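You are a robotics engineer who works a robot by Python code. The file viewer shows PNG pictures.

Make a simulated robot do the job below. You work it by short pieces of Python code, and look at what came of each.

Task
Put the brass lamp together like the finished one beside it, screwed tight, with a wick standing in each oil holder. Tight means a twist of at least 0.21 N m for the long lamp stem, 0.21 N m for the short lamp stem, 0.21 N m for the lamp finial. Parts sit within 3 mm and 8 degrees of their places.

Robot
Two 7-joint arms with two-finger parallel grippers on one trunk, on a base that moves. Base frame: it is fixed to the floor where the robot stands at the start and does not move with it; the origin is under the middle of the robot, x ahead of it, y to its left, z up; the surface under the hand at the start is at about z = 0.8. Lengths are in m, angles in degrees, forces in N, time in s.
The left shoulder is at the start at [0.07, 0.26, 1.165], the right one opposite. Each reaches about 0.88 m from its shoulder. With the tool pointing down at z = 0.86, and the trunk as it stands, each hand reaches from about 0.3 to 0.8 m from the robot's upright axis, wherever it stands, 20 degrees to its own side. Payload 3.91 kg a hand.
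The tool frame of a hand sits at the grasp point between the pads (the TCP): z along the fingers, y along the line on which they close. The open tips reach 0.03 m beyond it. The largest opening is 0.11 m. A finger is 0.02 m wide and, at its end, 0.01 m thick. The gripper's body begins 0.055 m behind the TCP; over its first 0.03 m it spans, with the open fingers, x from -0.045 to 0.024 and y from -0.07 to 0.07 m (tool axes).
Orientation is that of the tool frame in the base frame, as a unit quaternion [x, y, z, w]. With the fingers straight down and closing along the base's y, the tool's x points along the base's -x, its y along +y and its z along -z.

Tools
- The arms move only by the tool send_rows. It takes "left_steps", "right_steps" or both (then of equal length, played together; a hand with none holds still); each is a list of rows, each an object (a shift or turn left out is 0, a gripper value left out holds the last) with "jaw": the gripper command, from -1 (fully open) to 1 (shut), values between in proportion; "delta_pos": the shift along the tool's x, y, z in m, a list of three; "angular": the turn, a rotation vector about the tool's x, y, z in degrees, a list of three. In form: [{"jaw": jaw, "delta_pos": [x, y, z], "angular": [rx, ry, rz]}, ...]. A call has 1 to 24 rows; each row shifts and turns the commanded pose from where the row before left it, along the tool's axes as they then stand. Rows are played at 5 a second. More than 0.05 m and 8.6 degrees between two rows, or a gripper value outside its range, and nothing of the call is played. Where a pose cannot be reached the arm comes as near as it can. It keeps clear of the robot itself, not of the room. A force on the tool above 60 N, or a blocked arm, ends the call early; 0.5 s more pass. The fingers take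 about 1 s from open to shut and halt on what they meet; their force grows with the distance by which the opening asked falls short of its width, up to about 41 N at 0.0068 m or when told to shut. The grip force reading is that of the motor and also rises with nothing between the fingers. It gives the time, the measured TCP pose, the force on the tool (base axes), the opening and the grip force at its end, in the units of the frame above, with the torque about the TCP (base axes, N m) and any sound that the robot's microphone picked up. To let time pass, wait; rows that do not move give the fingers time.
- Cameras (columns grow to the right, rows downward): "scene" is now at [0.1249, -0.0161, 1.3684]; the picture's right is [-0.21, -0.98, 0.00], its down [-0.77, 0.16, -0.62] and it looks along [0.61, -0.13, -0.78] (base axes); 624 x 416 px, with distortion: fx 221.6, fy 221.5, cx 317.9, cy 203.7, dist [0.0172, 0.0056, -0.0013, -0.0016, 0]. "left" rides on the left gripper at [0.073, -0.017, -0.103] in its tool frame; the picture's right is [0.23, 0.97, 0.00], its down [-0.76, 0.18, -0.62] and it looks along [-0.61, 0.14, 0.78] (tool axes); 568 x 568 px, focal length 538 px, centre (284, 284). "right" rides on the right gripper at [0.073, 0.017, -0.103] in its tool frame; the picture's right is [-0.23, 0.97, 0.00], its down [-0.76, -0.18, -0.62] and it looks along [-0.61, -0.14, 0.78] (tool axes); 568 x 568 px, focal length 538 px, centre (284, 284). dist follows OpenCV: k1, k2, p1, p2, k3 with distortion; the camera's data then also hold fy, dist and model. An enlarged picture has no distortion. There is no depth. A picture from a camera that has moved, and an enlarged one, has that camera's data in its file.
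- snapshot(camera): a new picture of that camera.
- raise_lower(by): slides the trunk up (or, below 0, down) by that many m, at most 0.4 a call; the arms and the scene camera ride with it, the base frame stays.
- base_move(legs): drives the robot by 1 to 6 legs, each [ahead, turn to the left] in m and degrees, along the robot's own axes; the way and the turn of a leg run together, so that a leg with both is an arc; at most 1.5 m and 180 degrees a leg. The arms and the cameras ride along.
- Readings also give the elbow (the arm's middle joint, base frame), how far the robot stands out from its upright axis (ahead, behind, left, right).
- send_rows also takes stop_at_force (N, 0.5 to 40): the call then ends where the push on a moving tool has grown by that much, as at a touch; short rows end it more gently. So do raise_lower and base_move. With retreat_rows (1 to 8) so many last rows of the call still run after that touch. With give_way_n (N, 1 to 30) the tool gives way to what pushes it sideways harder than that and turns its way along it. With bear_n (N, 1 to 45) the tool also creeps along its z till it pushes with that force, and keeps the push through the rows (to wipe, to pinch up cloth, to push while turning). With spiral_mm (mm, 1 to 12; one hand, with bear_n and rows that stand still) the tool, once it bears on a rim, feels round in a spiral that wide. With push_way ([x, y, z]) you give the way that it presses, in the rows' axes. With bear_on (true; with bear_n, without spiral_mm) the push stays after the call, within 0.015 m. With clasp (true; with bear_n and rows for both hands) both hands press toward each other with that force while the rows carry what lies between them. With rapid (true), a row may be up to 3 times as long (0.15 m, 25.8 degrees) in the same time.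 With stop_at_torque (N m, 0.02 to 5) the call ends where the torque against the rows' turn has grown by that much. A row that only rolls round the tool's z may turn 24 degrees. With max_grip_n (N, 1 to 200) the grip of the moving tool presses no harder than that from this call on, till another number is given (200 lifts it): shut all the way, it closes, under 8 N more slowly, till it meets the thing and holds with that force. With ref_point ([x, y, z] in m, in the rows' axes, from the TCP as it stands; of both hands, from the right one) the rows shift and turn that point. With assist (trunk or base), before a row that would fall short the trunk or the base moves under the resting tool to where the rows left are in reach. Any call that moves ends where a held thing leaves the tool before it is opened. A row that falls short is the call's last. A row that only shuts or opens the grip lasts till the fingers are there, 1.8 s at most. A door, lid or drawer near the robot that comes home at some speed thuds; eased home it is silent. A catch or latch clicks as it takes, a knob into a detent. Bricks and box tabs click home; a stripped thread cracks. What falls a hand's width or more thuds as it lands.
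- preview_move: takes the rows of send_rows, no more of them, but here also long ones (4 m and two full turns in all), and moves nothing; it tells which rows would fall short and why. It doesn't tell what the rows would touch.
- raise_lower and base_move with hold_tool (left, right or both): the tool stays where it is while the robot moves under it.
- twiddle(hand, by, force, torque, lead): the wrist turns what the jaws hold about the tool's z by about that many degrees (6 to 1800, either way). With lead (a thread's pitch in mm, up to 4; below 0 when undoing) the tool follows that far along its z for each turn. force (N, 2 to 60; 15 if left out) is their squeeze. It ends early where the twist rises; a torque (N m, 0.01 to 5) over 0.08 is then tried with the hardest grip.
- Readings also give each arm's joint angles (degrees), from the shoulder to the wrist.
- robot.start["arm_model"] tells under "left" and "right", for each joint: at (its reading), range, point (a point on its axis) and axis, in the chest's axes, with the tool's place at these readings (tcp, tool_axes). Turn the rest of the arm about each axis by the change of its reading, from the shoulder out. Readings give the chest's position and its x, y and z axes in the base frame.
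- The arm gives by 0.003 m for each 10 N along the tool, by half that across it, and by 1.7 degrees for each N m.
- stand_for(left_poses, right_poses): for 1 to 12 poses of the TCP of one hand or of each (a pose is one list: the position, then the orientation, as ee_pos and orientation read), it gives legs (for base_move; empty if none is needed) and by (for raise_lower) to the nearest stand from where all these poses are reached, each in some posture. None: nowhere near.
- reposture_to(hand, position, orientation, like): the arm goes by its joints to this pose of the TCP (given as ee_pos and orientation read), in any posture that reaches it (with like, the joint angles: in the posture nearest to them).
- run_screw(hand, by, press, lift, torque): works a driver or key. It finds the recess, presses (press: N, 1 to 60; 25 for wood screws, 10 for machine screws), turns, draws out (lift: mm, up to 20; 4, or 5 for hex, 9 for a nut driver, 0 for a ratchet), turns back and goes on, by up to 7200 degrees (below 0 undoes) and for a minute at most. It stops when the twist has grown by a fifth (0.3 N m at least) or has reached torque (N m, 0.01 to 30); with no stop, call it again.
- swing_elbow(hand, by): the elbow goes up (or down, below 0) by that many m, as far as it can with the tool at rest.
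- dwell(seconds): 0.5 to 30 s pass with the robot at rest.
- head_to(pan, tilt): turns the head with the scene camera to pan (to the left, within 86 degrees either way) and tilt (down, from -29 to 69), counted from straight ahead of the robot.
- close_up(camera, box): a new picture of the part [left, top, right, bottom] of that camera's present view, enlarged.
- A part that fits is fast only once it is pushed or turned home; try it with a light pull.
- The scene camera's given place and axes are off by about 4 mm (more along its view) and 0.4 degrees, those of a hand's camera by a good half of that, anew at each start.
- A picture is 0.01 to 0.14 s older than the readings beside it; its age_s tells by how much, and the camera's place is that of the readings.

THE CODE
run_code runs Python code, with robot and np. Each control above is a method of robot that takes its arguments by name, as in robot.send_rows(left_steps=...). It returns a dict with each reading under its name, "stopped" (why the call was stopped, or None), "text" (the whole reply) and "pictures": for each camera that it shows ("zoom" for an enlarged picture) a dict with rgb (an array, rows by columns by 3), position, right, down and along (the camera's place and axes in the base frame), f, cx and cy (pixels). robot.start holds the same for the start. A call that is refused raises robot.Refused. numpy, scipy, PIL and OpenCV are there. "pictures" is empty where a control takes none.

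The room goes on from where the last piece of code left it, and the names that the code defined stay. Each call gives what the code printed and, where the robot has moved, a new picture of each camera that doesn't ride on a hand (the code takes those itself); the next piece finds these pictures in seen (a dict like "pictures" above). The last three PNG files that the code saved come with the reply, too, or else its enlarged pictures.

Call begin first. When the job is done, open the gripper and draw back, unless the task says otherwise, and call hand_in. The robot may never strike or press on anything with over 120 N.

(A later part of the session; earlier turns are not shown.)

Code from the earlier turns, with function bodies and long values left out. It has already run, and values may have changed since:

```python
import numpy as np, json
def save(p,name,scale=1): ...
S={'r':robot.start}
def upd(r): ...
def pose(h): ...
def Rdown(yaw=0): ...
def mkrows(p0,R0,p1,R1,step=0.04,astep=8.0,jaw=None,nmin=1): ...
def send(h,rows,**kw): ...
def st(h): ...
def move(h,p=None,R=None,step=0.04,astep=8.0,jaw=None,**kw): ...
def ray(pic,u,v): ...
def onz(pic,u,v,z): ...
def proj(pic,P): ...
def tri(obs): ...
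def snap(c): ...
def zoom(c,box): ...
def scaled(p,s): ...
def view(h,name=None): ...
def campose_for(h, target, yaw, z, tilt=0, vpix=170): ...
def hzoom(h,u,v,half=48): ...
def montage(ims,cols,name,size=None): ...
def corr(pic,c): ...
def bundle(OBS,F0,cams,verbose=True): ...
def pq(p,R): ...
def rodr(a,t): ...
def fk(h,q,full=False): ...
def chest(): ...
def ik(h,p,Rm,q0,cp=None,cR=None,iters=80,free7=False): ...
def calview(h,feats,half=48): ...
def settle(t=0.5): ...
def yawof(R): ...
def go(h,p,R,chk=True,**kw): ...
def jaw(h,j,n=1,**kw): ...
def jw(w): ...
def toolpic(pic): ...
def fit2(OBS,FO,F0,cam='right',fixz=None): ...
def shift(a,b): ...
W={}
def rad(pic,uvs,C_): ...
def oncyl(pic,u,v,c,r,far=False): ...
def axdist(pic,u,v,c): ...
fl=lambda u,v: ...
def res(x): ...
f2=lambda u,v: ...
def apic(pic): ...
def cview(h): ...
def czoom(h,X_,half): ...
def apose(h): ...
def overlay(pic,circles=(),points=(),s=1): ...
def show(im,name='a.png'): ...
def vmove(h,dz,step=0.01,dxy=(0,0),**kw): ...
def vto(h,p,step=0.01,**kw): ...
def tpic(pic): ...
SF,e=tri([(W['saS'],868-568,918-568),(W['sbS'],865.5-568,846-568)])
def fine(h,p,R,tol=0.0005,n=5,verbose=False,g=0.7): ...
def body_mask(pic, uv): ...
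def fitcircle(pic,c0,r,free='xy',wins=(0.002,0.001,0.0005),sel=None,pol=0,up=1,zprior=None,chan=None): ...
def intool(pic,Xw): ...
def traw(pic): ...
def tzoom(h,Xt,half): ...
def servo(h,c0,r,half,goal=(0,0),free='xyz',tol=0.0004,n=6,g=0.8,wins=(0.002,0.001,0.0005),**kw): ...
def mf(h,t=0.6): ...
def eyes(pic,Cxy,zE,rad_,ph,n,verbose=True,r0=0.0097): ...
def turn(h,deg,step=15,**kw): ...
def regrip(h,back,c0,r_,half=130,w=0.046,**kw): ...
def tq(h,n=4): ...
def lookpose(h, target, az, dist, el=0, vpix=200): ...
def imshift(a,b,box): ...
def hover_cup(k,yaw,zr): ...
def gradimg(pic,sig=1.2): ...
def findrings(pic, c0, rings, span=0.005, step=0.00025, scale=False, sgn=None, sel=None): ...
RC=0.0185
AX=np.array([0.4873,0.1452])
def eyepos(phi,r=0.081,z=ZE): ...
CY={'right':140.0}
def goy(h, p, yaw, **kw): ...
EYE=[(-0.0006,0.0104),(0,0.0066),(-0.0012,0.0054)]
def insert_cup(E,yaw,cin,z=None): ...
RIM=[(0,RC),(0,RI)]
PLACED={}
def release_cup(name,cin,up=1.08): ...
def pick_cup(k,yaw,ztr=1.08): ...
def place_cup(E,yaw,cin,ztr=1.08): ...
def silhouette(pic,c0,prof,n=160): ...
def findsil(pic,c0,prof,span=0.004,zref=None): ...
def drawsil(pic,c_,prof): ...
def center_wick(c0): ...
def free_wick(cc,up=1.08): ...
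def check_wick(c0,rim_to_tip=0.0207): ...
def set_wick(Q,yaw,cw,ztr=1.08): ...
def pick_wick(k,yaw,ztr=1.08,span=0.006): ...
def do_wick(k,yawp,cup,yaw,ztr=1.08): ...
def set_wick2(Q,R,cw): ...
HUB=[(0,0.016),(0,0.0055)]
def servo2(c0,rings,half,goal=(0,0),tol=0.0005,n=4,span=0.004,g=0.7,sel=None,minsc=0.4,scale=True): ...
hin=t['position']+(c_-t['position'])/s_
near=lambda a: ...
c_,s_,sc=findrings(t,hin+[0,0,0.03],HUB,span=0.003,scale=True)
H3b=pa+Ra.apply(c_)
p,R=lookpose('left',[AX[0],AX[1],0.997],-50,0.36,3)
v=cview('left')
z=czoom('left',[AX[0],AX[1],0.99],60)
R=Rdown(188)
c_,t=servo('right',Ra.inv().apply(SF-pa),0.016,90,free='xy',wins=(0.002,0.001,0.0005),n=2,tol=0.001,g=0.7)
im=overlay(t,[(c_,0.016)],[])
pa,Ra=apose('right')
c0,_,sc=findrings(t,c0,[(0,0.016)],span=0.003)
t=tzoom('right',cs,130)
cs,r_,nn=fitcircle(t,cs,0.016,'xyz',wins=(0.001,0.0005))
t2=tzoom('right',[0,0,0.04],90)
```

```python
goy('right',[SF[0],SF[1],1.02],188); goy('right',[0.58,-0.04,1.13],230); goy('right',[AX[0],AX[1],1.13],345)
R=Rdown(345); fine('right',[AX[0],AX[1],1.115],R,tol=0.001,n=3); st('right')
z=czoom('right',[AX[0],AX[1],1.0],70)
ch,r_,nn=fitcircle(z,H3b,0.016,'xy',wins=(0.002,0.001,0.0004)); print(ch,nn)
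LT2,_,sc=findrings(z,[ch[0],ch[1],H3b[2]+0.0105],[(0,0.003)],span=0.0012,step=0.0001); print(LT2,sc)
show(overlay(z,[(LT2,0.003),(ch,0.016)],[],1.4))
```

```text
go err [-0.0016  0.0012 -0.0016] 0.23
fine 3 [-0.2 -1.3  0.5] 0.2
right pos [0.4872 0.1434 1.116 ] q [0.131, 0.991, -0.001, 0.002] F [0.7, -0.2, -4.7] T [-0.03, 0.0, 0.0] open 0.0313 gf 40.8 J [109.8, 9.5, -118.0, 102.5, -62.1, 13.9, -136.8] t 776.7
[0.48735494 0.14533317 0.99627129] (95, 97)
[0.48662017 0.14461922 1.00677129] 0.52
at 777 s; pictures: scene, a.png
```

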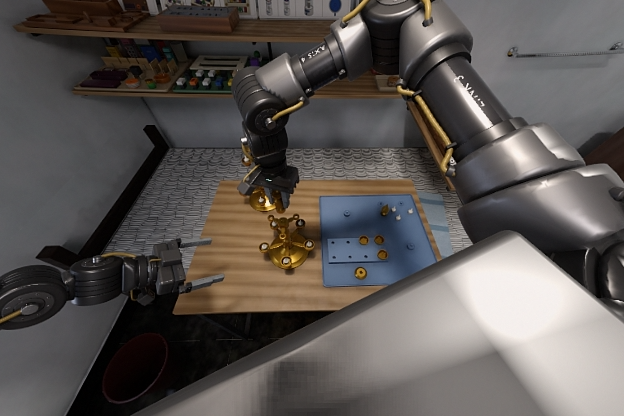

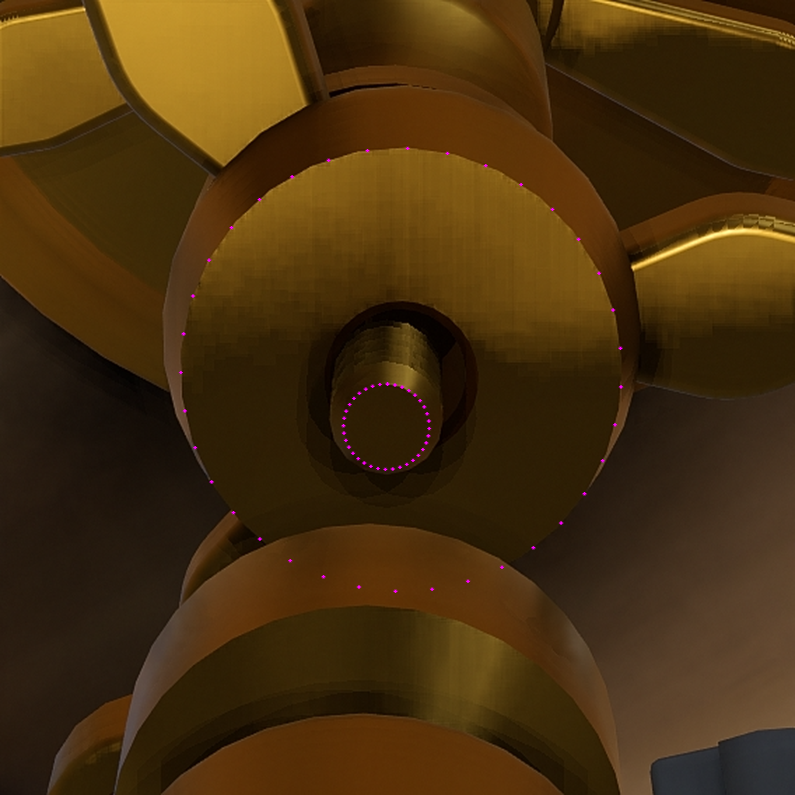

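```python
vto('right',[LT2[0],LT2[1],1.070],step=0.012,stop_at_force=5); fine('right',[LT2[0],LT2[1],1.070],R,n=2,tol=0.001)
pa,Ra=apose('right'); c0=Ra.inv().apply(ch-pa); off=Ra.inv().apply(np.r_[(ch-LT2)[:2],0])[:2]; print(c0,off)
near=lambda a:(a<70)|(a>290)
c_,t=servo('right',c0,0.016,70,goal=off,free='xy',sel=near,wins=(0.0012,0.0007,0.0004),n=4,g=0.65,tol=0.0005)
r=vmove('right',-0.014,step=0.001,stop_at_force=5); print(mf('right')); st('right'); print(apose('right')[0])
z=czoom('left',[AX[0],AX[1],1.0],60); montage([overlay(t,[(c_,0.016)],[]),z['rgb'][::-1,::-1]],2,'a.png')
```

```text
[-2.94082597e-05  4.44364585e-05  7.44381015e-02] [-0.00052378  0.00088049]
servo [6.000e-02 1.170e+00 7.444e+01] (47, 47)
servo [-2.000e-02  1.340e+00  7.444e+01] (45, 47)
servo [-1.04 -0.11 74.44] (47, 47)
servo [-1.28  0.58 74.44] (46, 47)
servo [-0.6   1.2  74.44] (47, 47)
STOPPED: stopped in row 11 (right hand): the force on the tool changed by as much as was asked; the commanded pose now lies on the row's line, as far along as the tool got
[-1.3  2.2 -5.2]
right pos [0.4876 0.1451 1.0602] q [0.131, 0.991, -0.001, 0.002] F [-1.5, 2.5, -5.4] T [0.02, -0.03, -0.03] open 0.0313 gf 41.1 J [103.7, 8.4, -120.6, 100.2, -59.8, 8.5, -138.0] t 784.5
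[0.48757382 0.14553778 1.06051122]
at 785 s; pictures: scene, a.png
```

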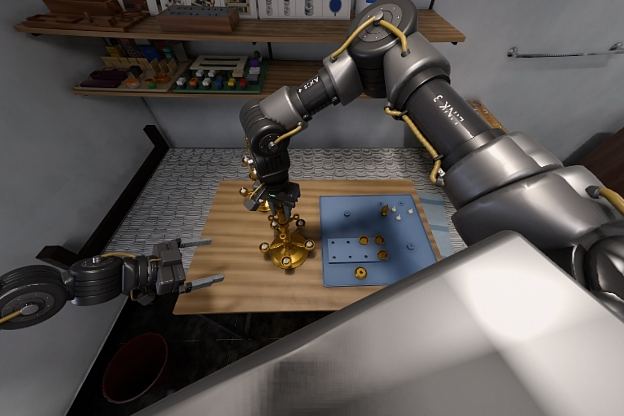

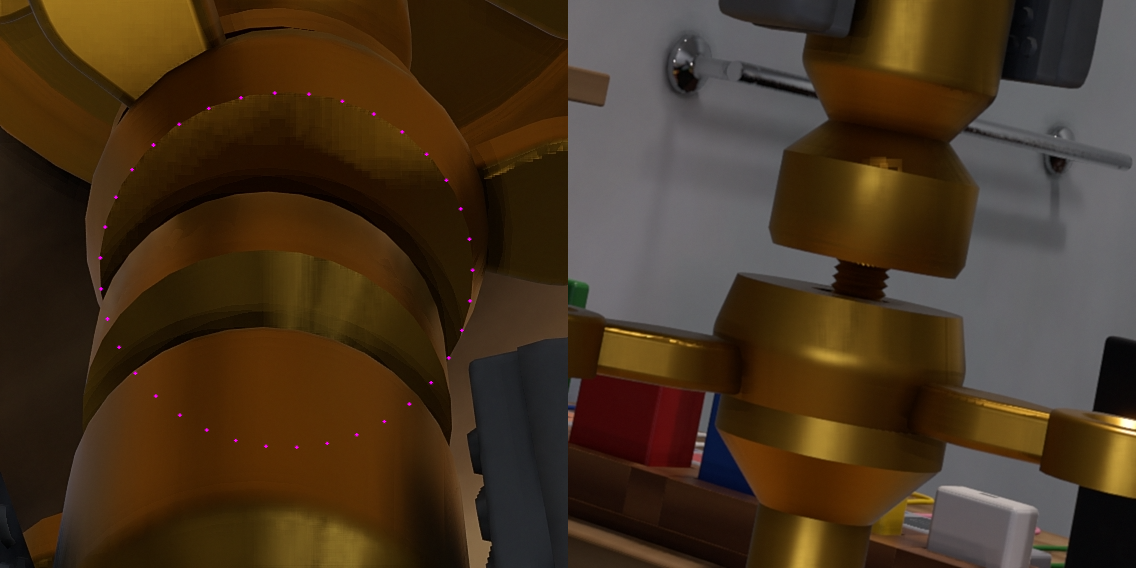

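```python
r,d=turn('right',290,step=15,bear_n=4,stop_at_torque=0.15); print(d,mf('right')); st('right'); z0=apose('right')[0][2]; print(z0); CY['right']=345-d
r=vmove('right',0.0025,step=0.0005,stop_at_force=9); print(mf('right'),apose('right')[0][2]-z0)
vmove('right',-0.002,step=0.001); print(mf('right'))
z=czoom('left',[AX[0],AX[1],1.0],60); v=cview('left'); montage([v['rgb'][::-1,::-1],z['rgb'][::-1,::-1]],2,'a.png')
```

```text
290.16937536019054 [-1.4  3.   0.2]
right pos [0.4874 0.1451 1.0611] q [-0.46, 0.888, 0.0, 0.0] F [-1.0, 3.0, 0.3] T [0.03, 0.0, -0.01] open 0.0313 gf 41.3 J [88.1, 13.0, -94.9, 96.0, -84.8, -2.4, 144.8] t 789.6
1.0603462050149177
[-2.1  2.4 -5. ] 1.4998520212916588e-05
[-1.   2.4 -2.2]
at 793 s; pictures: scene, a.png
```

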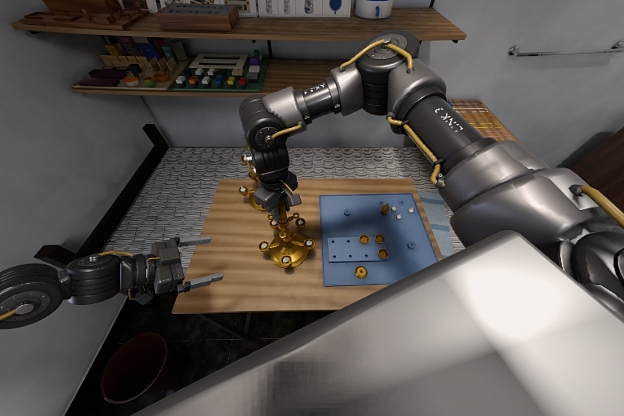

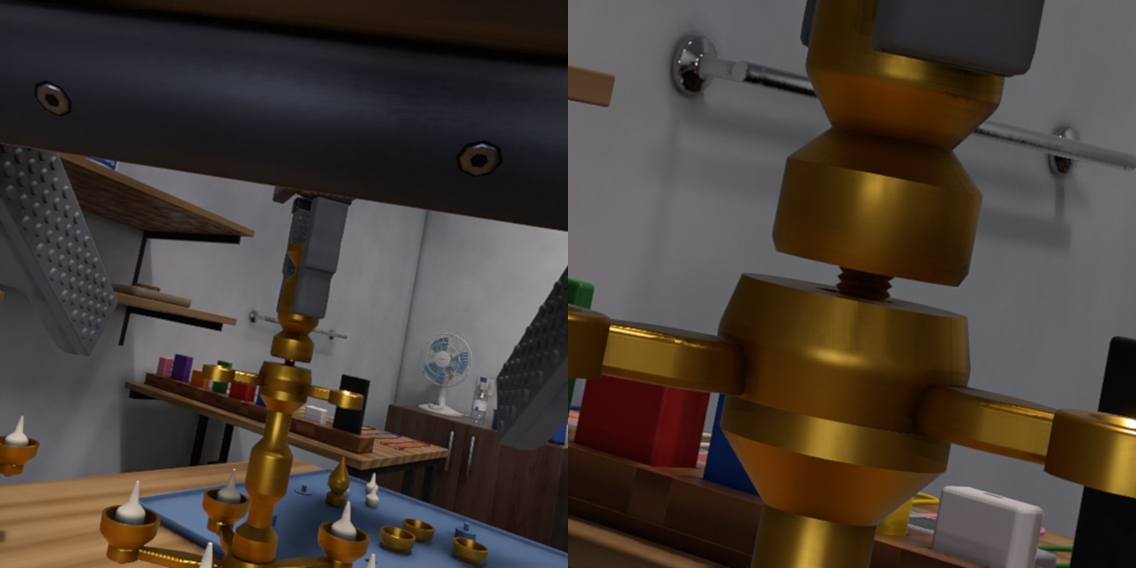

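```python
def regrip(h,back,c0,r_,half=130,w=0.046,grip=200,**kw):
    jaw(h,jw(w)); turn(h,-back,step=22); CY[h]+=back
    pa,Ra=apose(h); fine(h,pa,Rdown(yawof(Ra)),tol=0.002,n=1)
    t=tzoom(h,c0,half); c0,_,sc=findrings(t,c0,[(0,r_)],span=0.003)
    c_,t=servo(h,c0,r_,half,wins=(0.001,0.0005),n=3,tol=0.0006,g=0.6,**kw)
    jaw(h,1,max_grip_n=grip); return c_
def stroke(h,deg,step=14,**kw):
    n=int(np.ceil(deg/step)); y0=yawof(pose(h)[1])
    r=send(h,[{'angular':[0,0,deg/n],'delta_pos':[0,0,0.00125*deg/n/360]}]*n,**kw); d=(y0-yawof(pose(h)[1])+20)%360-20; CY[h]-=d
    return r,d
for i in range(5):
    cs=regrip('right',345-CY['right'],cs,0.016,grip=25)
    r,d=stroke('right',280,stop_at_torque=0.12); print('stroke',i,round(d),mf('right'),S['r']['right_torque'],np.round(apose('right')[0],4))
    if r['stopped']: break
z=czoom('left',[AX[0],AX[1],1.0],60); v=cview('left'); montage([v['rgb'][::-1,::-1],z['rgb'][::-1,::-1]],2,'a.png')
```

```text
servo [  0.27   1.11 -16.33] (108, 108)
servo [ -0.66   0.38 -16.6 ] (104, 109)
servo [  0.3   -0.33 -16.61] (110, 110)
stroke 0 280 [-4.3 -1.7 -0.4] [0.04, -0.07, 0.01] [0.4875 0.1454 1.0576]
servo [ -0.08  -0.46 -15.28] (107, 108)
stroke 1 280 [-1.6 -0.4 -0.3] [0.06, -0.02, 0.01] [0.4876 0.1456 1.0583]
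servo [  0.71  -0.2  -14.18] (105, 108)
servo [  0.09   0.76 -14.46] (108, 110)
servo [ -0.17  -1.19 -14.4 ] (111, 112)
servo [  0.02  -0.57 -14.53] (108, 111)
stroke 2 280 [-0.6  1.9  0.2] [0.01, 0.07, -0.03] [0.4874 0.1466 1.0581]
servo [  0.17  -0.58 -13.39] (107, 109)
servo [  0.04   0.02 -13.42] (106, 109)
stroke 3 280 [-1.6 -0.  -0. ] [0.03, 0.02, -0.07] [0.4864 0.1442 1.0584]
servo [ -0.52   0.32 -12.25] (105, 108)
servo [  0.32  -0.47 -12.26] (110, 110)
STOPPED: stopped in row 4 (right hand): the torque grew by the amount asked; the commanded pose is now the measured one
stroke 4 39 [-0.9 -0.7  0.2] [-0.01, -0.02, -0.18] [0.4869 0.1461 1.0579]
at 845 s; pictures: scene, a.png
```

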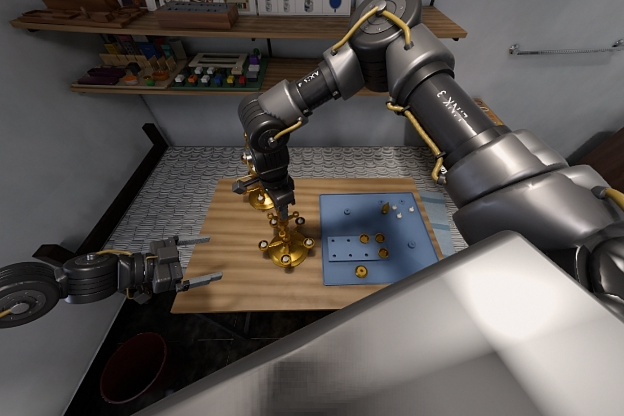

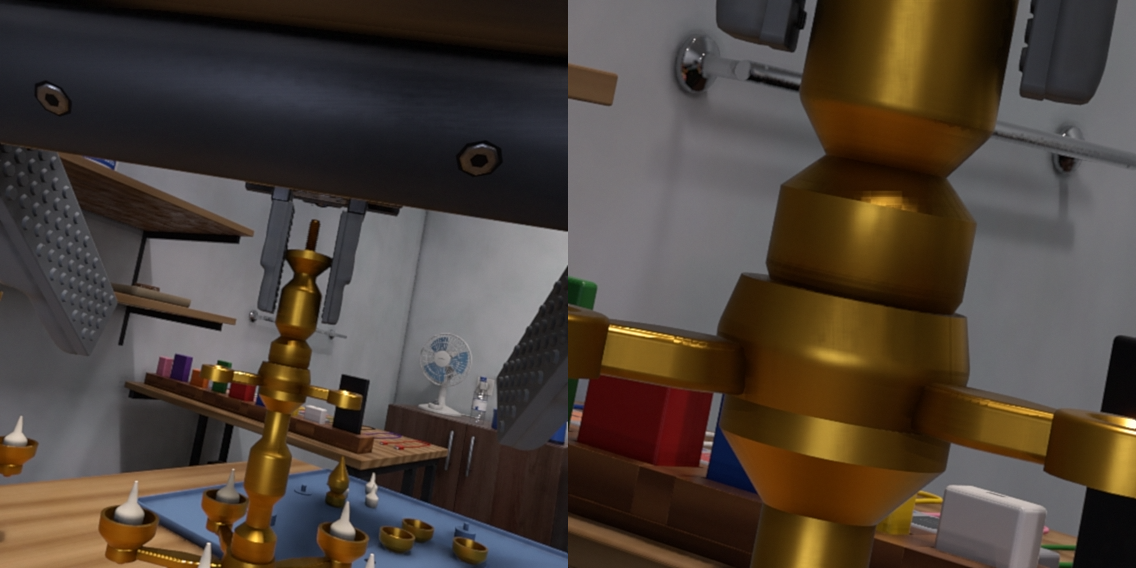

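```python
def tighten(target=0.33,maxdeg=40,box=None,tb=None,need=2):
    ref=zoom('left',box); y0=yawof(pose('right')[1]); hits=0; log=[]
    for i in range(maxdeg):
        r=send('right',[{'angular':[0,0,1.0]}]); T_,F_=tq('right',3); now=zoom('left',box)
        snd=[l for l in r['text'].split('\n') if any(w in l for w in('sound','crack','thud','click','hear'))]
        print(i+1,round((y0-yawof(pose('right')[1])+180)%360-180,1),np.round(T_,2),np.round(F_,1),[imshift(ref,now,b) for b in tb],snd); CY['right']-=1
        if T_[2]>=target-0.02: hits+=1
        if hits>=need or T_[2]>target+0.04 or snd: break
    return ref,now
cs=regrip('right',0.1,cs,0.016,grip=200); T_,F_=tq('right'); print('closed',np.round(T_,3),np.round(F_,1))
box=[190,0,470,280]; z=zoom('left',box); save(z,'b.png')
ref,now=tighten(0.33,30,box,[(430,40,560,130),(255,330,345,410)]); save(now,'a.png')
```

```text
servo [ -0.58  -0.27 -12.8 ] (106, 108)
servo [  0.07  -0.02 -12.02] (105, 107)
closed [ 0.008 -0.028  0.01 ] [-0.4 -0.8  0.5]
1 1.0 [ 0.01 -0.01  0.11] [-0.2 -0.3  0.3] [(0, 0, 1.0), (0, 0, 1.0)] []
2 1.8 [0.   0.   0.16] [-0.3 -0.8  0.2] [(0, 0, 1.0), (0, 0, 1.0)] []
3 3.0 [ 0.02 -0.01  0.11] [ 2.5 -0.4  0.9] [(-1, 1, 1.0), (0, 1, 0.98)] []
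4 4.1 [ 0.01 -0.03  0.18] [ 0.1 -0.4  0.3] [(0, 0, 1.0), (0, 0, 0.99)] []
5 4.9 [ 0.01 -0.01  0.14] [-0.2 -0.5  0.6] [(0, 0, 1.0), (0, 0, 0.99)] []
6 5.8 [-0.01 -0.01  0.17] [-0.4 -0.6  0.3] [(0, 0, 1.0), (0, 0, 0.99)] []
7 7.0 [-0.    0.    0.14] [ 2.2 -0.4  0.8] [(-1, 1, 1.0), (0, 1, 0.99)] []
8 8.1 [ 0.   -0.02  0.18] [ 2.7 -0.1  0.6] [(-1, 1, 1.0), (0, 1, 0.99)] []
9 8.9 [-0.01 -0.02  0.21] [ 3.1 -0.6  0.8] [(-1, 1, 1.0), (0, 1, 0.99)] []
10 10.0 [-0.03 -0.    0.2 ] [ 0.1 -0.6  0.3] [(-1, 1, 0.99), (0, 0, 0.97)] []
11 10.9 [0.   0.   0.19] [-0.2 -0.7  0.3] [(-1, 1, 0.99), (0, 0, 0.96)] []
12 11.9 [-0.02 -0.    0.21] [ 2.4 -0.3  0.8] [(-1, 1, 0.99), (0, 1, 0.98)] []
13 12.8 [0.   0.   0.21] [ 0.7 -0.7  3.1] [(0, 1, 0.99), (1, 0, 0.95)] []
14 14.0 [0.01 0.01 0.19] [-0.2 -0.5  0.4] [(-1, 1, 1.0), (2, 1, 0.96)] []
15 14.9 [-0.01 -0.01  0.2 ] [-0.2 -0.4  0.2] [(-1, 1, 1.0), (2, 1, 0.95)] []
16 15.9 [ 0.02 -0.    0.23] [-0.2 -0.7  0.4] [(-1, 1, 1.0), (2, 1, 0.95)] []
17 16.8 [ 0.01 -0.01  0.2 ] [-0.4 -0.4  0.4] [(-1, 1, 1.0), (2, 1, 0.95)] []
18 18.0 [-0.01  0.02  0.21] [ 0.3 -0.9  3.1] [(-1, 1, 0.99), (3, 1, 0.93)] []
19 19.0 [ 0.01 -0.01  0.2 ] [-0.3 -0.5  0. ] [(-1, 1, 0.99), (2, 1, 0.94)] []
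20 19.8 [-0.01  0.    0.22] [-0.2 -0.7  0.4] [(-1, 1, 0.99), (2, 1, 0.92)] []
21 21.0 [0.   0.   0.23] [ 2.7 -0.5  0.9] [(-2, 2, 0.99), (2, 2, 0.92)] []
22 21.9 [0.01 0.01 0.25] [ 2.7 -0.4  0.9] [(-2, 2, 0.99), (2, 2, 0.92)] []
23 22.7 [-0.01  0.04  0.25] [ 3.2 -0.6  3.4] [(-2, 2, 0.99), (1, 1, 0.9)] []
24 23.9 [-0.04  0.03  0.25] [3.3 1.1 2.7] [(-3, 2, 0.99), (2, 2, 0.91)] []
25 24.8 [-0.01 -0.01  0.23] [ 0.  -0.5  0.5] [(-2, 2, 0.99), (2, 1, 0.88)] []
26 26.0 [-0.01  0.03  0.16] [ 0.  -0.4  2.8] [(-1, 2, 0.99), (3, 1, 0.86)] []
27 27.0 [ 0.03 -0.03  0.27] [ 1.9 -0.6  0.8] [(-2, 2, 0.99), (2, 2, 0.89)] []
28 27.9 [-0.    0.01  0.26] [ 0.2 -0.8  0.3] [(-2, 2, 0.99), (2, 1, 0.86)] []
29 28.8 [0.02 0.03 0.3 ] [-0.1 -0.7  0.4] [(-2, 2, 0.99), (2, 1, 0.86)] []
30 30.0 [-0.02  0.02  0.22] [ 0.  -0.5  0.6] [(-2, 2, 0.99), (5, 2, 0.85)] []
at 910 s; pictures: scene, b.png, a.png
```

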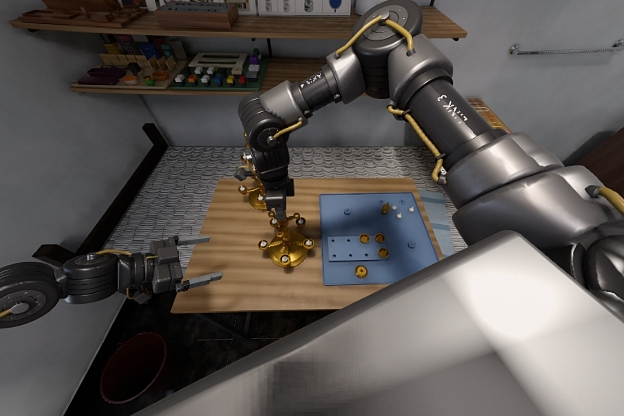

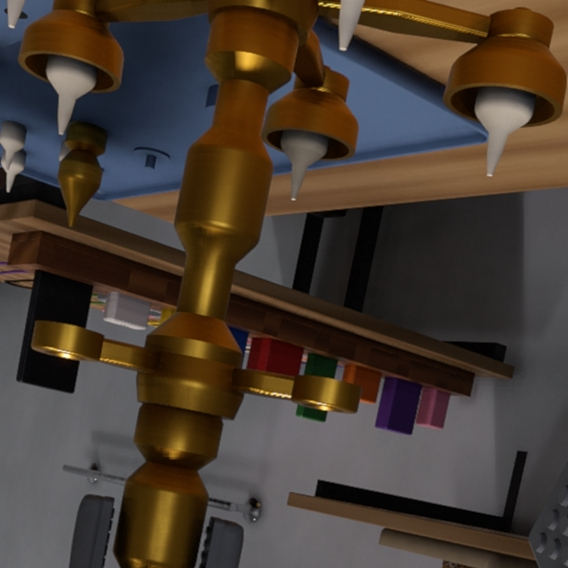

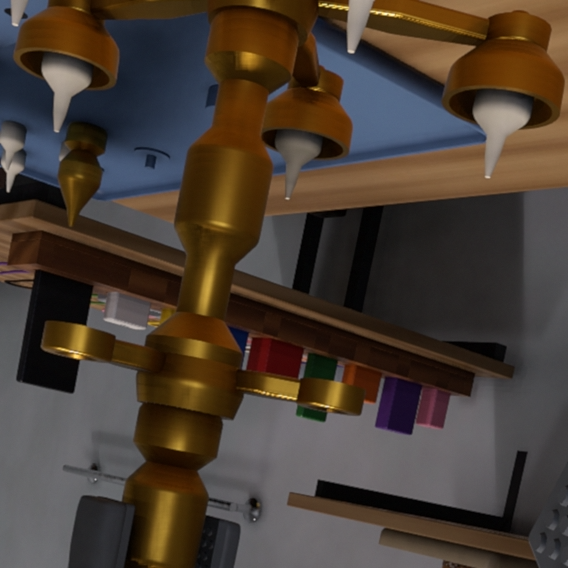

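```python
ref=zoom('left',box)
for i in range(3):
    r=send('right',[{'angular':[0,0,0.5]}]*4); L_=[r['right_torque'][2]]
    for j in range(8): L_.append(settle(0.5)['right_torque'][2])
    now=zoom('left',box); print(L_,round(yawof(pose('right')[1]),1),[imshift(ref,now,b) for b in [(335,0,385,50),(45,325,110,360),(270,130,330,200)]]); CY['right']-=2
```

```text
[0.42, 0.3, 0.25, 0.19, 0.24, 0.15, 0.15, 0.14, 0.12] -84.7 [(1, 0, 0.98), (1, 0, 1.0), (0, 0, 0.99)]
[0.41, 0.3, 0.26, 0.22, 0.25, 0.2, 0.14, 0.11, 0.13] -86.8 [(1, 0, 0.97), (2, 0, 0.99), (-1, 0, 1.0)]
[0.43, 0.41, 0.28, 0.23, 0.2, 0.21, 0.13, 0.16, 0.11] -88.9 [(3, 1, 0.98), (3, 0, 0.99), (-1, 0, 0.99)]
at 925 s; pictures: scene, 1621_zoom.png, 1631_zoom.png, 1641_zoom.png
```

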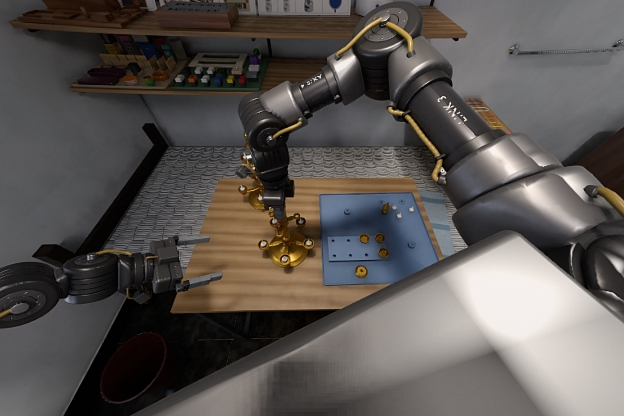

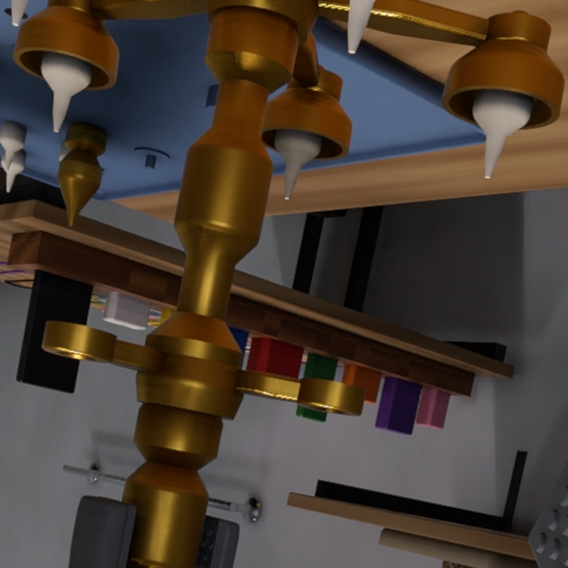

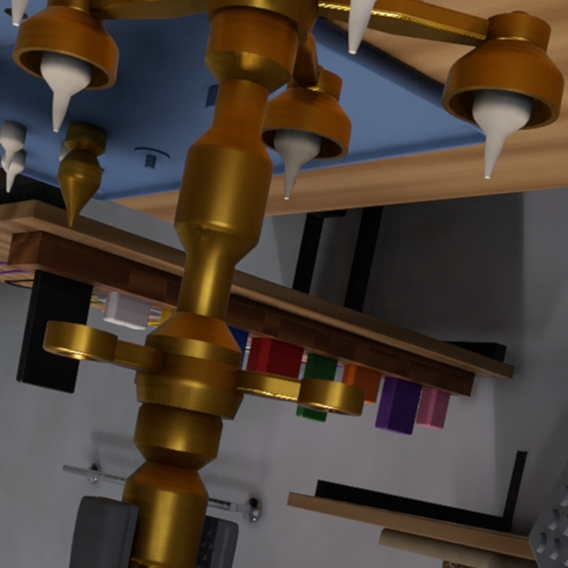

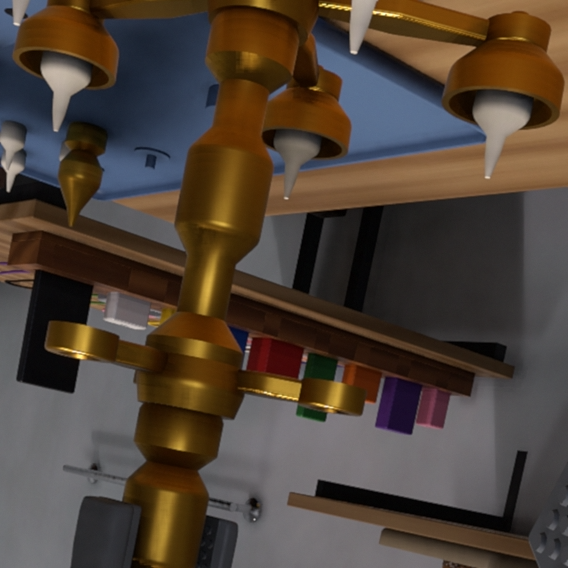

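```python
jaw('right',jw(0.05)); t=tzoom('right',cs,130); c0,_,sc=findrings(t,cs,[(0,0.016)],span=0.003); c_,r_,nn=fitcircle(t,c0,0.016,'xyz',wins=(0.001,0.0005)); pa,Ra=apose('right'); SF2=pa+Ra.apply(c_); print(SF2,nn)
vmove('right',0.11,step=0.02); jaw('right',-1)
CY['right']=yawof(pose('right')[1])%360
goy('right',[AX[0],AX[1],1.17],150)
p,R=campose_for('right',[AX[0],AX[1],0.96],150,1.17,0,vpix=170); print(p); go('right',p,R); settle()
v=cview('right'); W['top']=v; ZE3=0.9885; ph=[]; EY3=[]
for phi in [60,180,300]:
    E=eyepos(phi,0.046,ZE3); z=czoom('right',E,48); Em,_,sc=findrings(z,E,EYE,span=0.005); d=Em[:2]-SF2[:2]; EY3.append(Em); print(np.round(Em,4),np.hypot(*d),np.degrees(np.arctan2(d[1],d[0])),sc)
show(overlay(v,[(E,0.0104) for E in EY3]+[(PLACED[k],RC) for k in PLACED],[],1.6))
```

```text
[0.48699891 0.14607583 1.0705599 ] (107, 108)
[0.54862083 0.08903251 1.17      ]
[0.5128 0.1849 0.9885] 0.046552030722190656 56.405989005416096 0.72
[0.4415 0.149  0.9885] 0.045635184891340115 176.3875815865503 0.72
[0.5081 0.1051 0.9885] 0.04609549880128405 -62.71154156239727 0.66
at 934 s; pictures: scene, a.png
```

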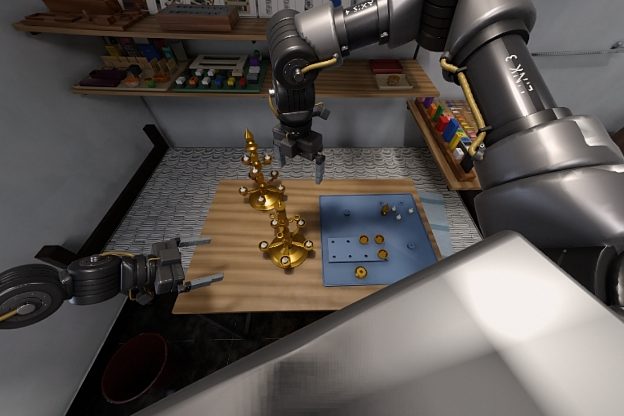

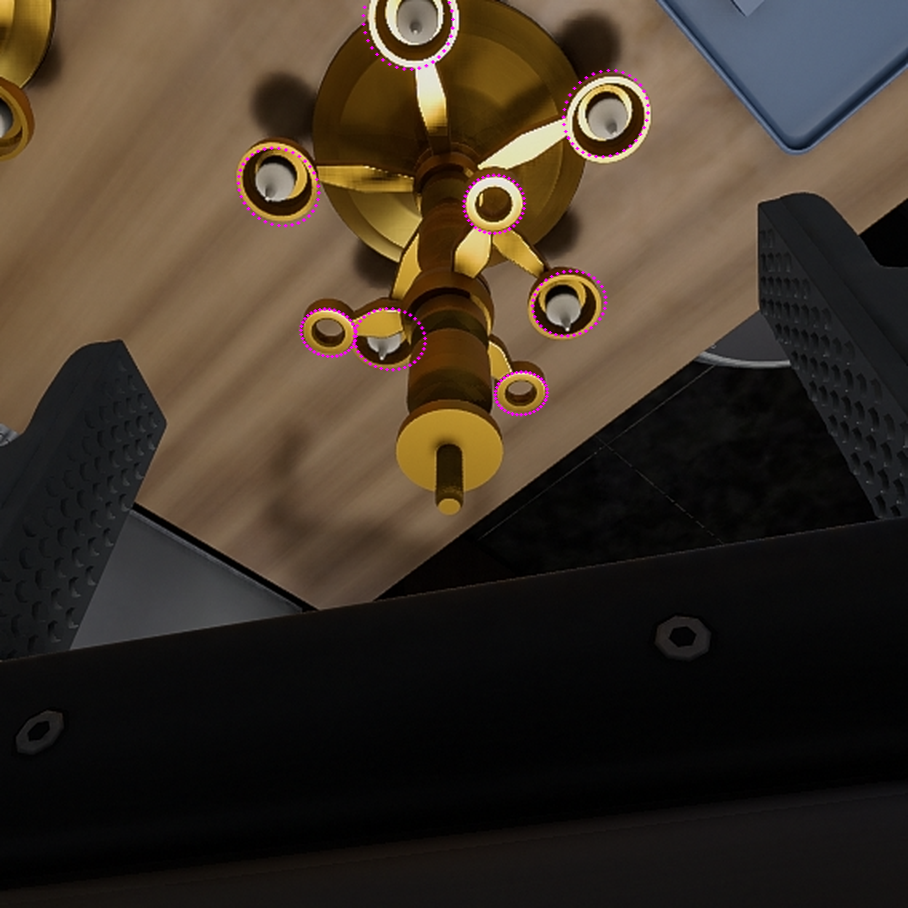

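```python
def lower_phase(keys):
    ph=[]
    for k in keys:
        Q=PLACED[k]; z=czoom('right',Q,50); c_,s_,sc=findrings(z,Q,RIM,span=0.005); d=c_[:2]-SF2[:2]; a=np.degrees(np.arctan2(d[1],d[0]))
        print(k,np.round(c_,4),round(np.hypot(*d),4),round(a,1),round(a%72,1),sc); ph.append(a%72); PLACED[k]=c_
    return np.mean(ph)
print(lower_phase(['L0','L2','L3','L4']))
```

```text
L0 [0.5491 0.1972 0.8841] 0.0804 39.4 39.4 0.79
L2 [0.4074 0.1399 0.8841] 0.0798 -175.6 40.4 0.77
L3 [0.4677 0.0679 0.8841] 0.0805 -103.8 40.2 0.87
L4 [0.5555 0.1026 0.8841] 0.0811 -32.4 39.6 0.55
39.89546080881342
at 934 s; pictures: 1664_zoom.png, 1666_zoom.png, 1668_zoom.png
```

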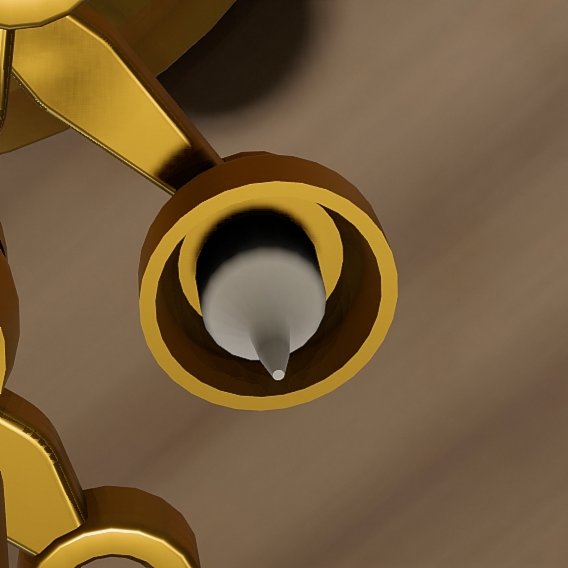

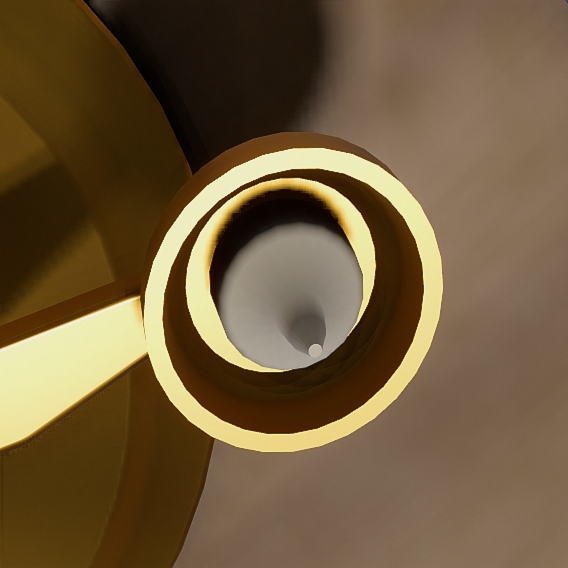

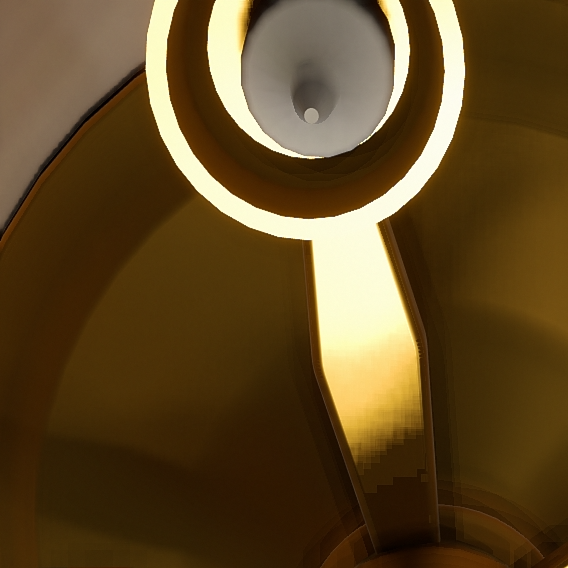

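```python
AX=(AX+SF2[:2])/2; print(AX)
def grip_flange(Fw,yaw,ztr=1.17,grip=200):
    R=Rdown(yaw); goy('right',[Fw[0],Fw[1],ztr],yaw); jaw('right',jw(0.05))
    vto('right',[Fw[0],Fw[1],Fw[2]+0.065],step=0.015); fine('right',[Fw[0],Fw[1],Fw[2]+0.065],R,tol=0.001,n=2)
    r=vto('right',[Fw[0],Fw[1],Fw[2]-0.013],step=0.012,stop_at_force=4); assert not r['stopped']
    fine('right',[Fw[0],Fw[1],Fw[2]-0.013],R,tol=0.002,n=1); pa,Ra=apose('right'); c0=Ra.inv().apply(Fw-pa)
    t=tzoom('right',c0,130); c0,_,sc=findrings(t,c0,[(0,0.016)],span=0.003)
    c_,t=servo('right',c0,0.016,130,wins=(0.001,0.0005),n=4,tol=0.0005,g=0.6)
    jaw('right',1,max_grip_n=grip); return c_
cs=grip_flange(SF2,150); print(mf('right'))
ref=zoom('left',box); TB=[(335,0,385,50),(45,325,110,360),(270,130,330,200)]
for i in range(5):
    r=send('right',[{'angular':[0,0,-1]}]*5); CY['right']+=5; now=zoom('left',box); sh=[imshift(ref,now,b) for b in TB]
    print(r['right_torque'],round(yawof(pose('right')[1]),1),sh)
    if abs(sh[1][0])>8 or abs(sh[0][0])>12: break
montage([ref['rgb'][::-1,::-1],now['rgb'][::-1,::-1]],2,'a.png')
```

```text
[0.48714946 0.14563791]
servo [ -0.47   1.09 -13.48] (104, 106)
servo [  0.17   0.68 -13.45] (108, 109)
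servo [  0.76  -0.48 -13.63] (106, 109)
servo [  0.73  -0.58 -13.6 ] (106, 109)
servo [  0.63  -0.52 -13.61] (106, 109)
[-0.2  2.1  0.1]
[0.02, 0.01, -0.33] 154.5 [(1, 0, 0.99), (0, 0, 1.0), (1, 0, 1.0)]
[0.04, 0.0, -0.34] 159.3 [(1, 0, 0.99), (0, 0, 1.0), (1, 0, 1.0)]
[0.02, 0.01, -0.3] 164.3 [(1, 0, 0.96), (0, 0, 0.99), (2, 0, 0.99)]
[0.01, 0.02, -0.23] 169.3 [(2, 0, 0.93), (0, -1, 0.99), (3, 0, 0.99)]
[-0.02, 0.04, -0.23] 174.2 [(1, 0, 0.95), (0, 0, 0.99), (2, 0, 1.0)]
at 951 s; pictures: scene, a.png
```

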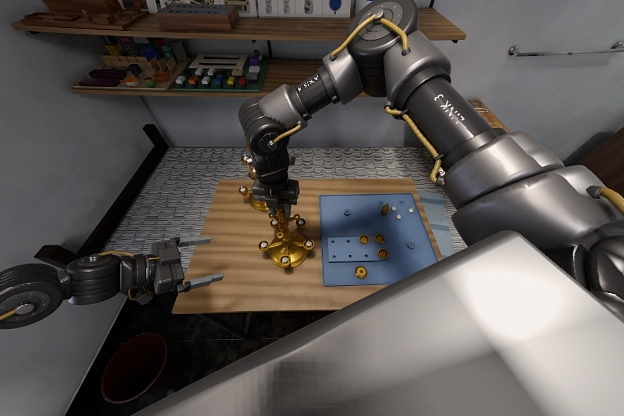

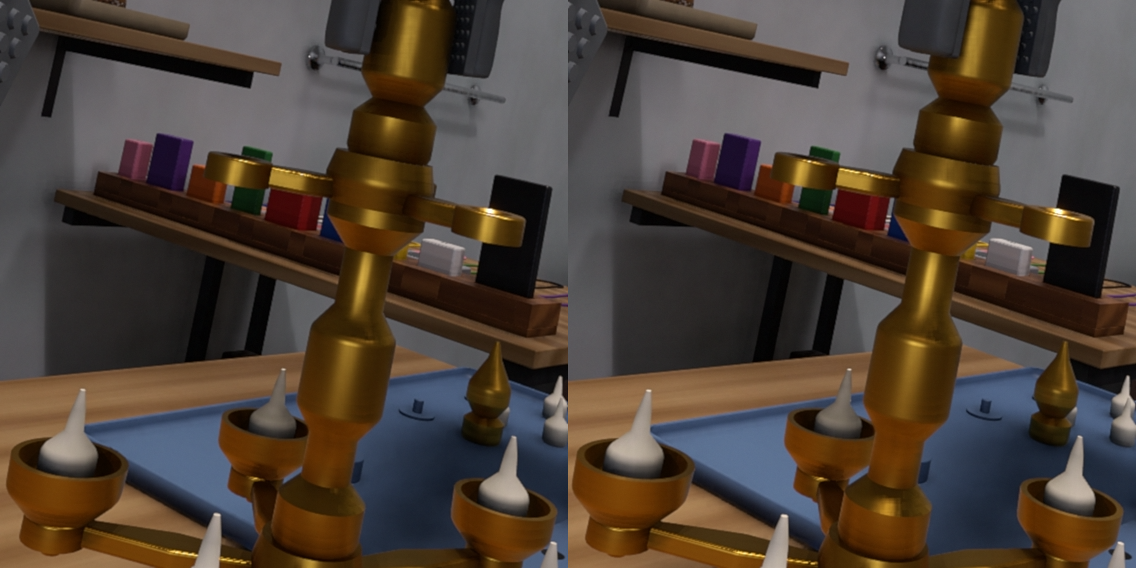

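```python
for i in range(8):
    r=send('right',[{'angular':[0,0,-2]}]*5); CY['right']+=10; now=zoom('left',box); sh=[imshift(ref,now,b) for b in TB]
    print(r['right_torque'],round(yawof(pose('right')[1]),1),sh)
jaw('right',jw(0.05)); vmove('right',0.11,step=0.02); st('right'); save({'rgb':now['rgb'][::-1,::-1]},'a.png')
```

```text
[0.03, 0.0, -0.16] -175.4 [(0, 0, 0.97), (-1, 0, 1.0), (2, 0, 1.0)]
[0.01, 0.0, -0.1] -165.3 [(0, 0, 0.95), (-1, 0, 0.99), (3, 0, 0.99)]
[-0.01, 0.02, -0.03] -155.2 [(1, 0, 0.92), (-1, -1, 0.99), (3, 0, 0.99)]
[-0.01, 0.02, -0.01] -145.3 [(0, 0, 0.96), (-1, 0, 0.99), (2, 0, 1.0)]
[0.04, -0.03, -0.05] -135.3 [(0, 0, 0.97), (-1, 0, 0.99), (3, 0, 0.99)]
[0.04, 0.0, -0.02] -125.2 [(1, 0, 0.96), (-1, 0, 0.99), (3, 0, 1.0)]
[0.06, -0.02, -0.07] -115.2 [(1, 0, 0.96), (0, 0, 0.97), (3, 0, 1.0)]
[0.0, 0.0, -0.03] -105.3 [(1, 0, 0.95), (-2, -1, 0.9), (3, 0, 1.0)]
right pos [0.4844 0.1441 1.1676] q [0.792, 0.61, 0.002, 0.0] F [0.1, 0.2, 0.5] T [-0.01, 0.02, 0.0] open 0.0504 gf 0.0 J [120.6, 8.2, -122.8, 104.6, -55.7, 22.6, -44.1] t 963.6
at 964 s; pictures: scene, a.png
```

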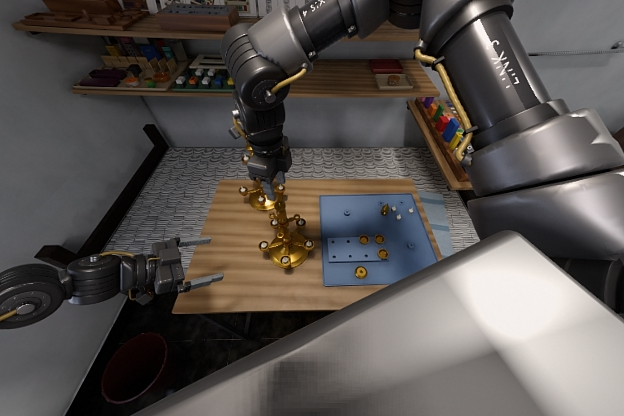

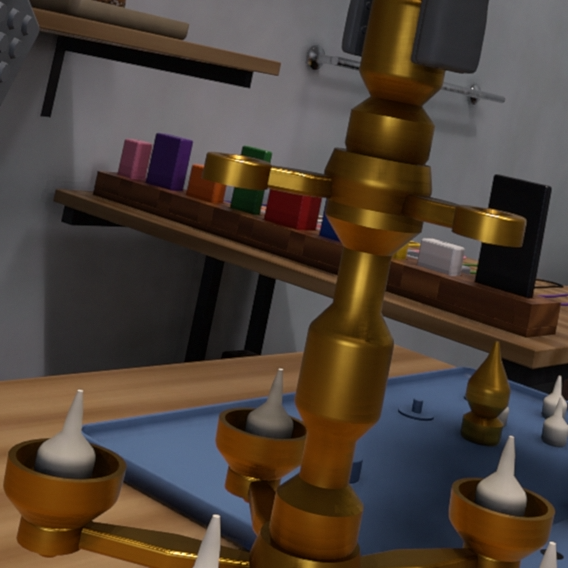

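```python
VIA3=[0.52,-0.02,1.17]
goy('right',VIA3,150); cin=pick_cup('B0',140,ztr=1.0); goy('right',VIA3,148)
E=EY3[1]; yaw=148.5; R=Rdown(yaw); goy('right',[E[0],E[1],1.17],yaw); fine('right',[E[0],E[1],1.165],R,tol=0.001,n=2)
r=go('right',[E[0],E[1],E[2]+0.105],R,step=0.015,stop_at_force=4); fine('right',[E[0],E[1],E[2]+0.105],R,tol=0.0015,n=2); st('right')
z=czoom('right',E,48); W['e']=z
montage([overlay(z,[(E,0.0104),(E,0.0066)],[E]),cview('right')['rgb'],cview('left')['rgb'][::-1,::-1]],3,'a.png',(480,480))
```

```text
go err [-0.002   0.0017  0.0001] 0.34
cup B0 [ 0.2  0.6 38.6] 0.7
opening 0.0363
in hand [ 0.6 -0.  20.3] 0.7
go err [ 0.     -0.0015 -0.0053] 0.42
go err [0.0001 0.006  0.0017] 0.37
fine 2 [ 1.  -0.9  0.5] 0.15
go err [0.0007 0.0026 0.0007] 0.24
right pos [0.4419 0.1477 1.0937] q [0.962, -0.272, 0.002, 0.0] F [0.2, -0.3, -0.1] T [-0.01, 0.03, -0.02] open 0.0363 gf 22.0 J [104.6, 7.7, -112.0, 107.8, -66.8, 7.7, 66.9] t 987.9
at 988 s; pictures: scene, a.png
```

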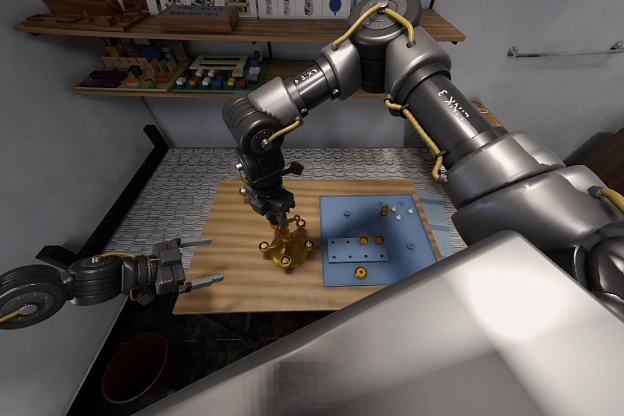

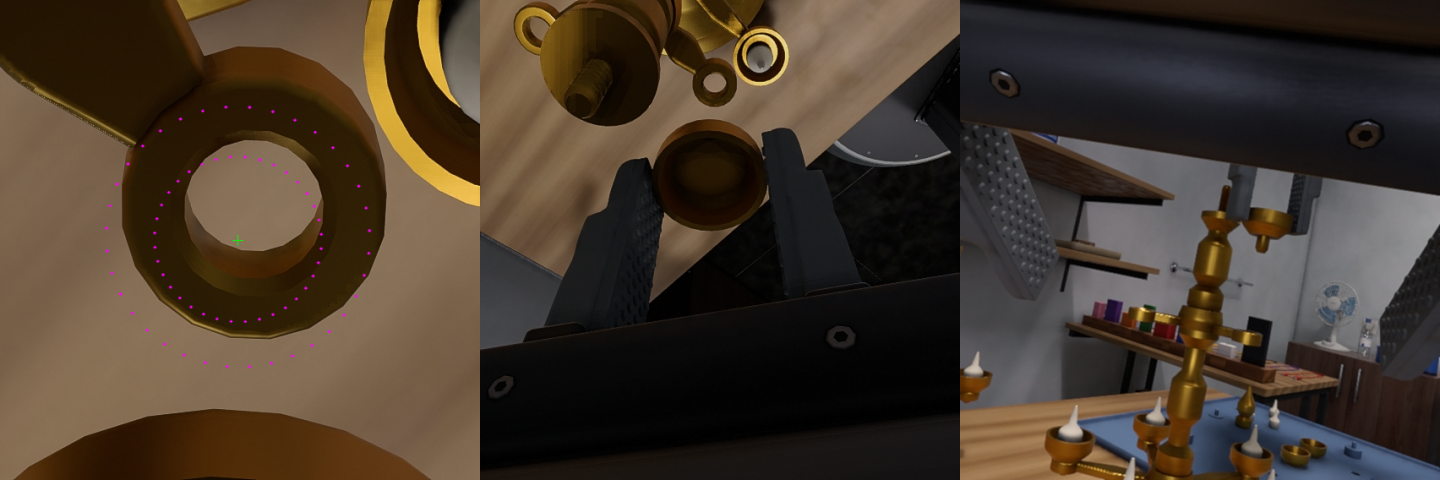

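```python
E,_,sc=findrings(W['e'],E,EYE,span=0.005); print(E,sc)
Em,im,dz=insert_cup(E,yaw,cin,W['e']); st('right')
zl=czoom('left',Em+[0,0,0.005],60)
montage([im,zl['rgb'][::-1,::-1],cview('left')['rgb'][::-1,::-1]],3,'a.png',(480,480))
```

```text
[0.44205078 0.14660682 0.9885    ] 0.63
eye [0. 0. 0.] 0.63
above seat mm 0.1 [ 0.1 -1.   4.2]
right pos [0.4417 0.1472 1.0249] q [0.963, -0.271, 0.002, 0.001] F [-0.1, -0.5, 3.9] T [-0.07, 0.0, 0.01] open 0.0363 gf 22.1 J [97.2, 6.4, -116.7, 104.2, -63.5, 0.8, 64.2] t 994.4
at 994 s; pictures: scene, a.png
```

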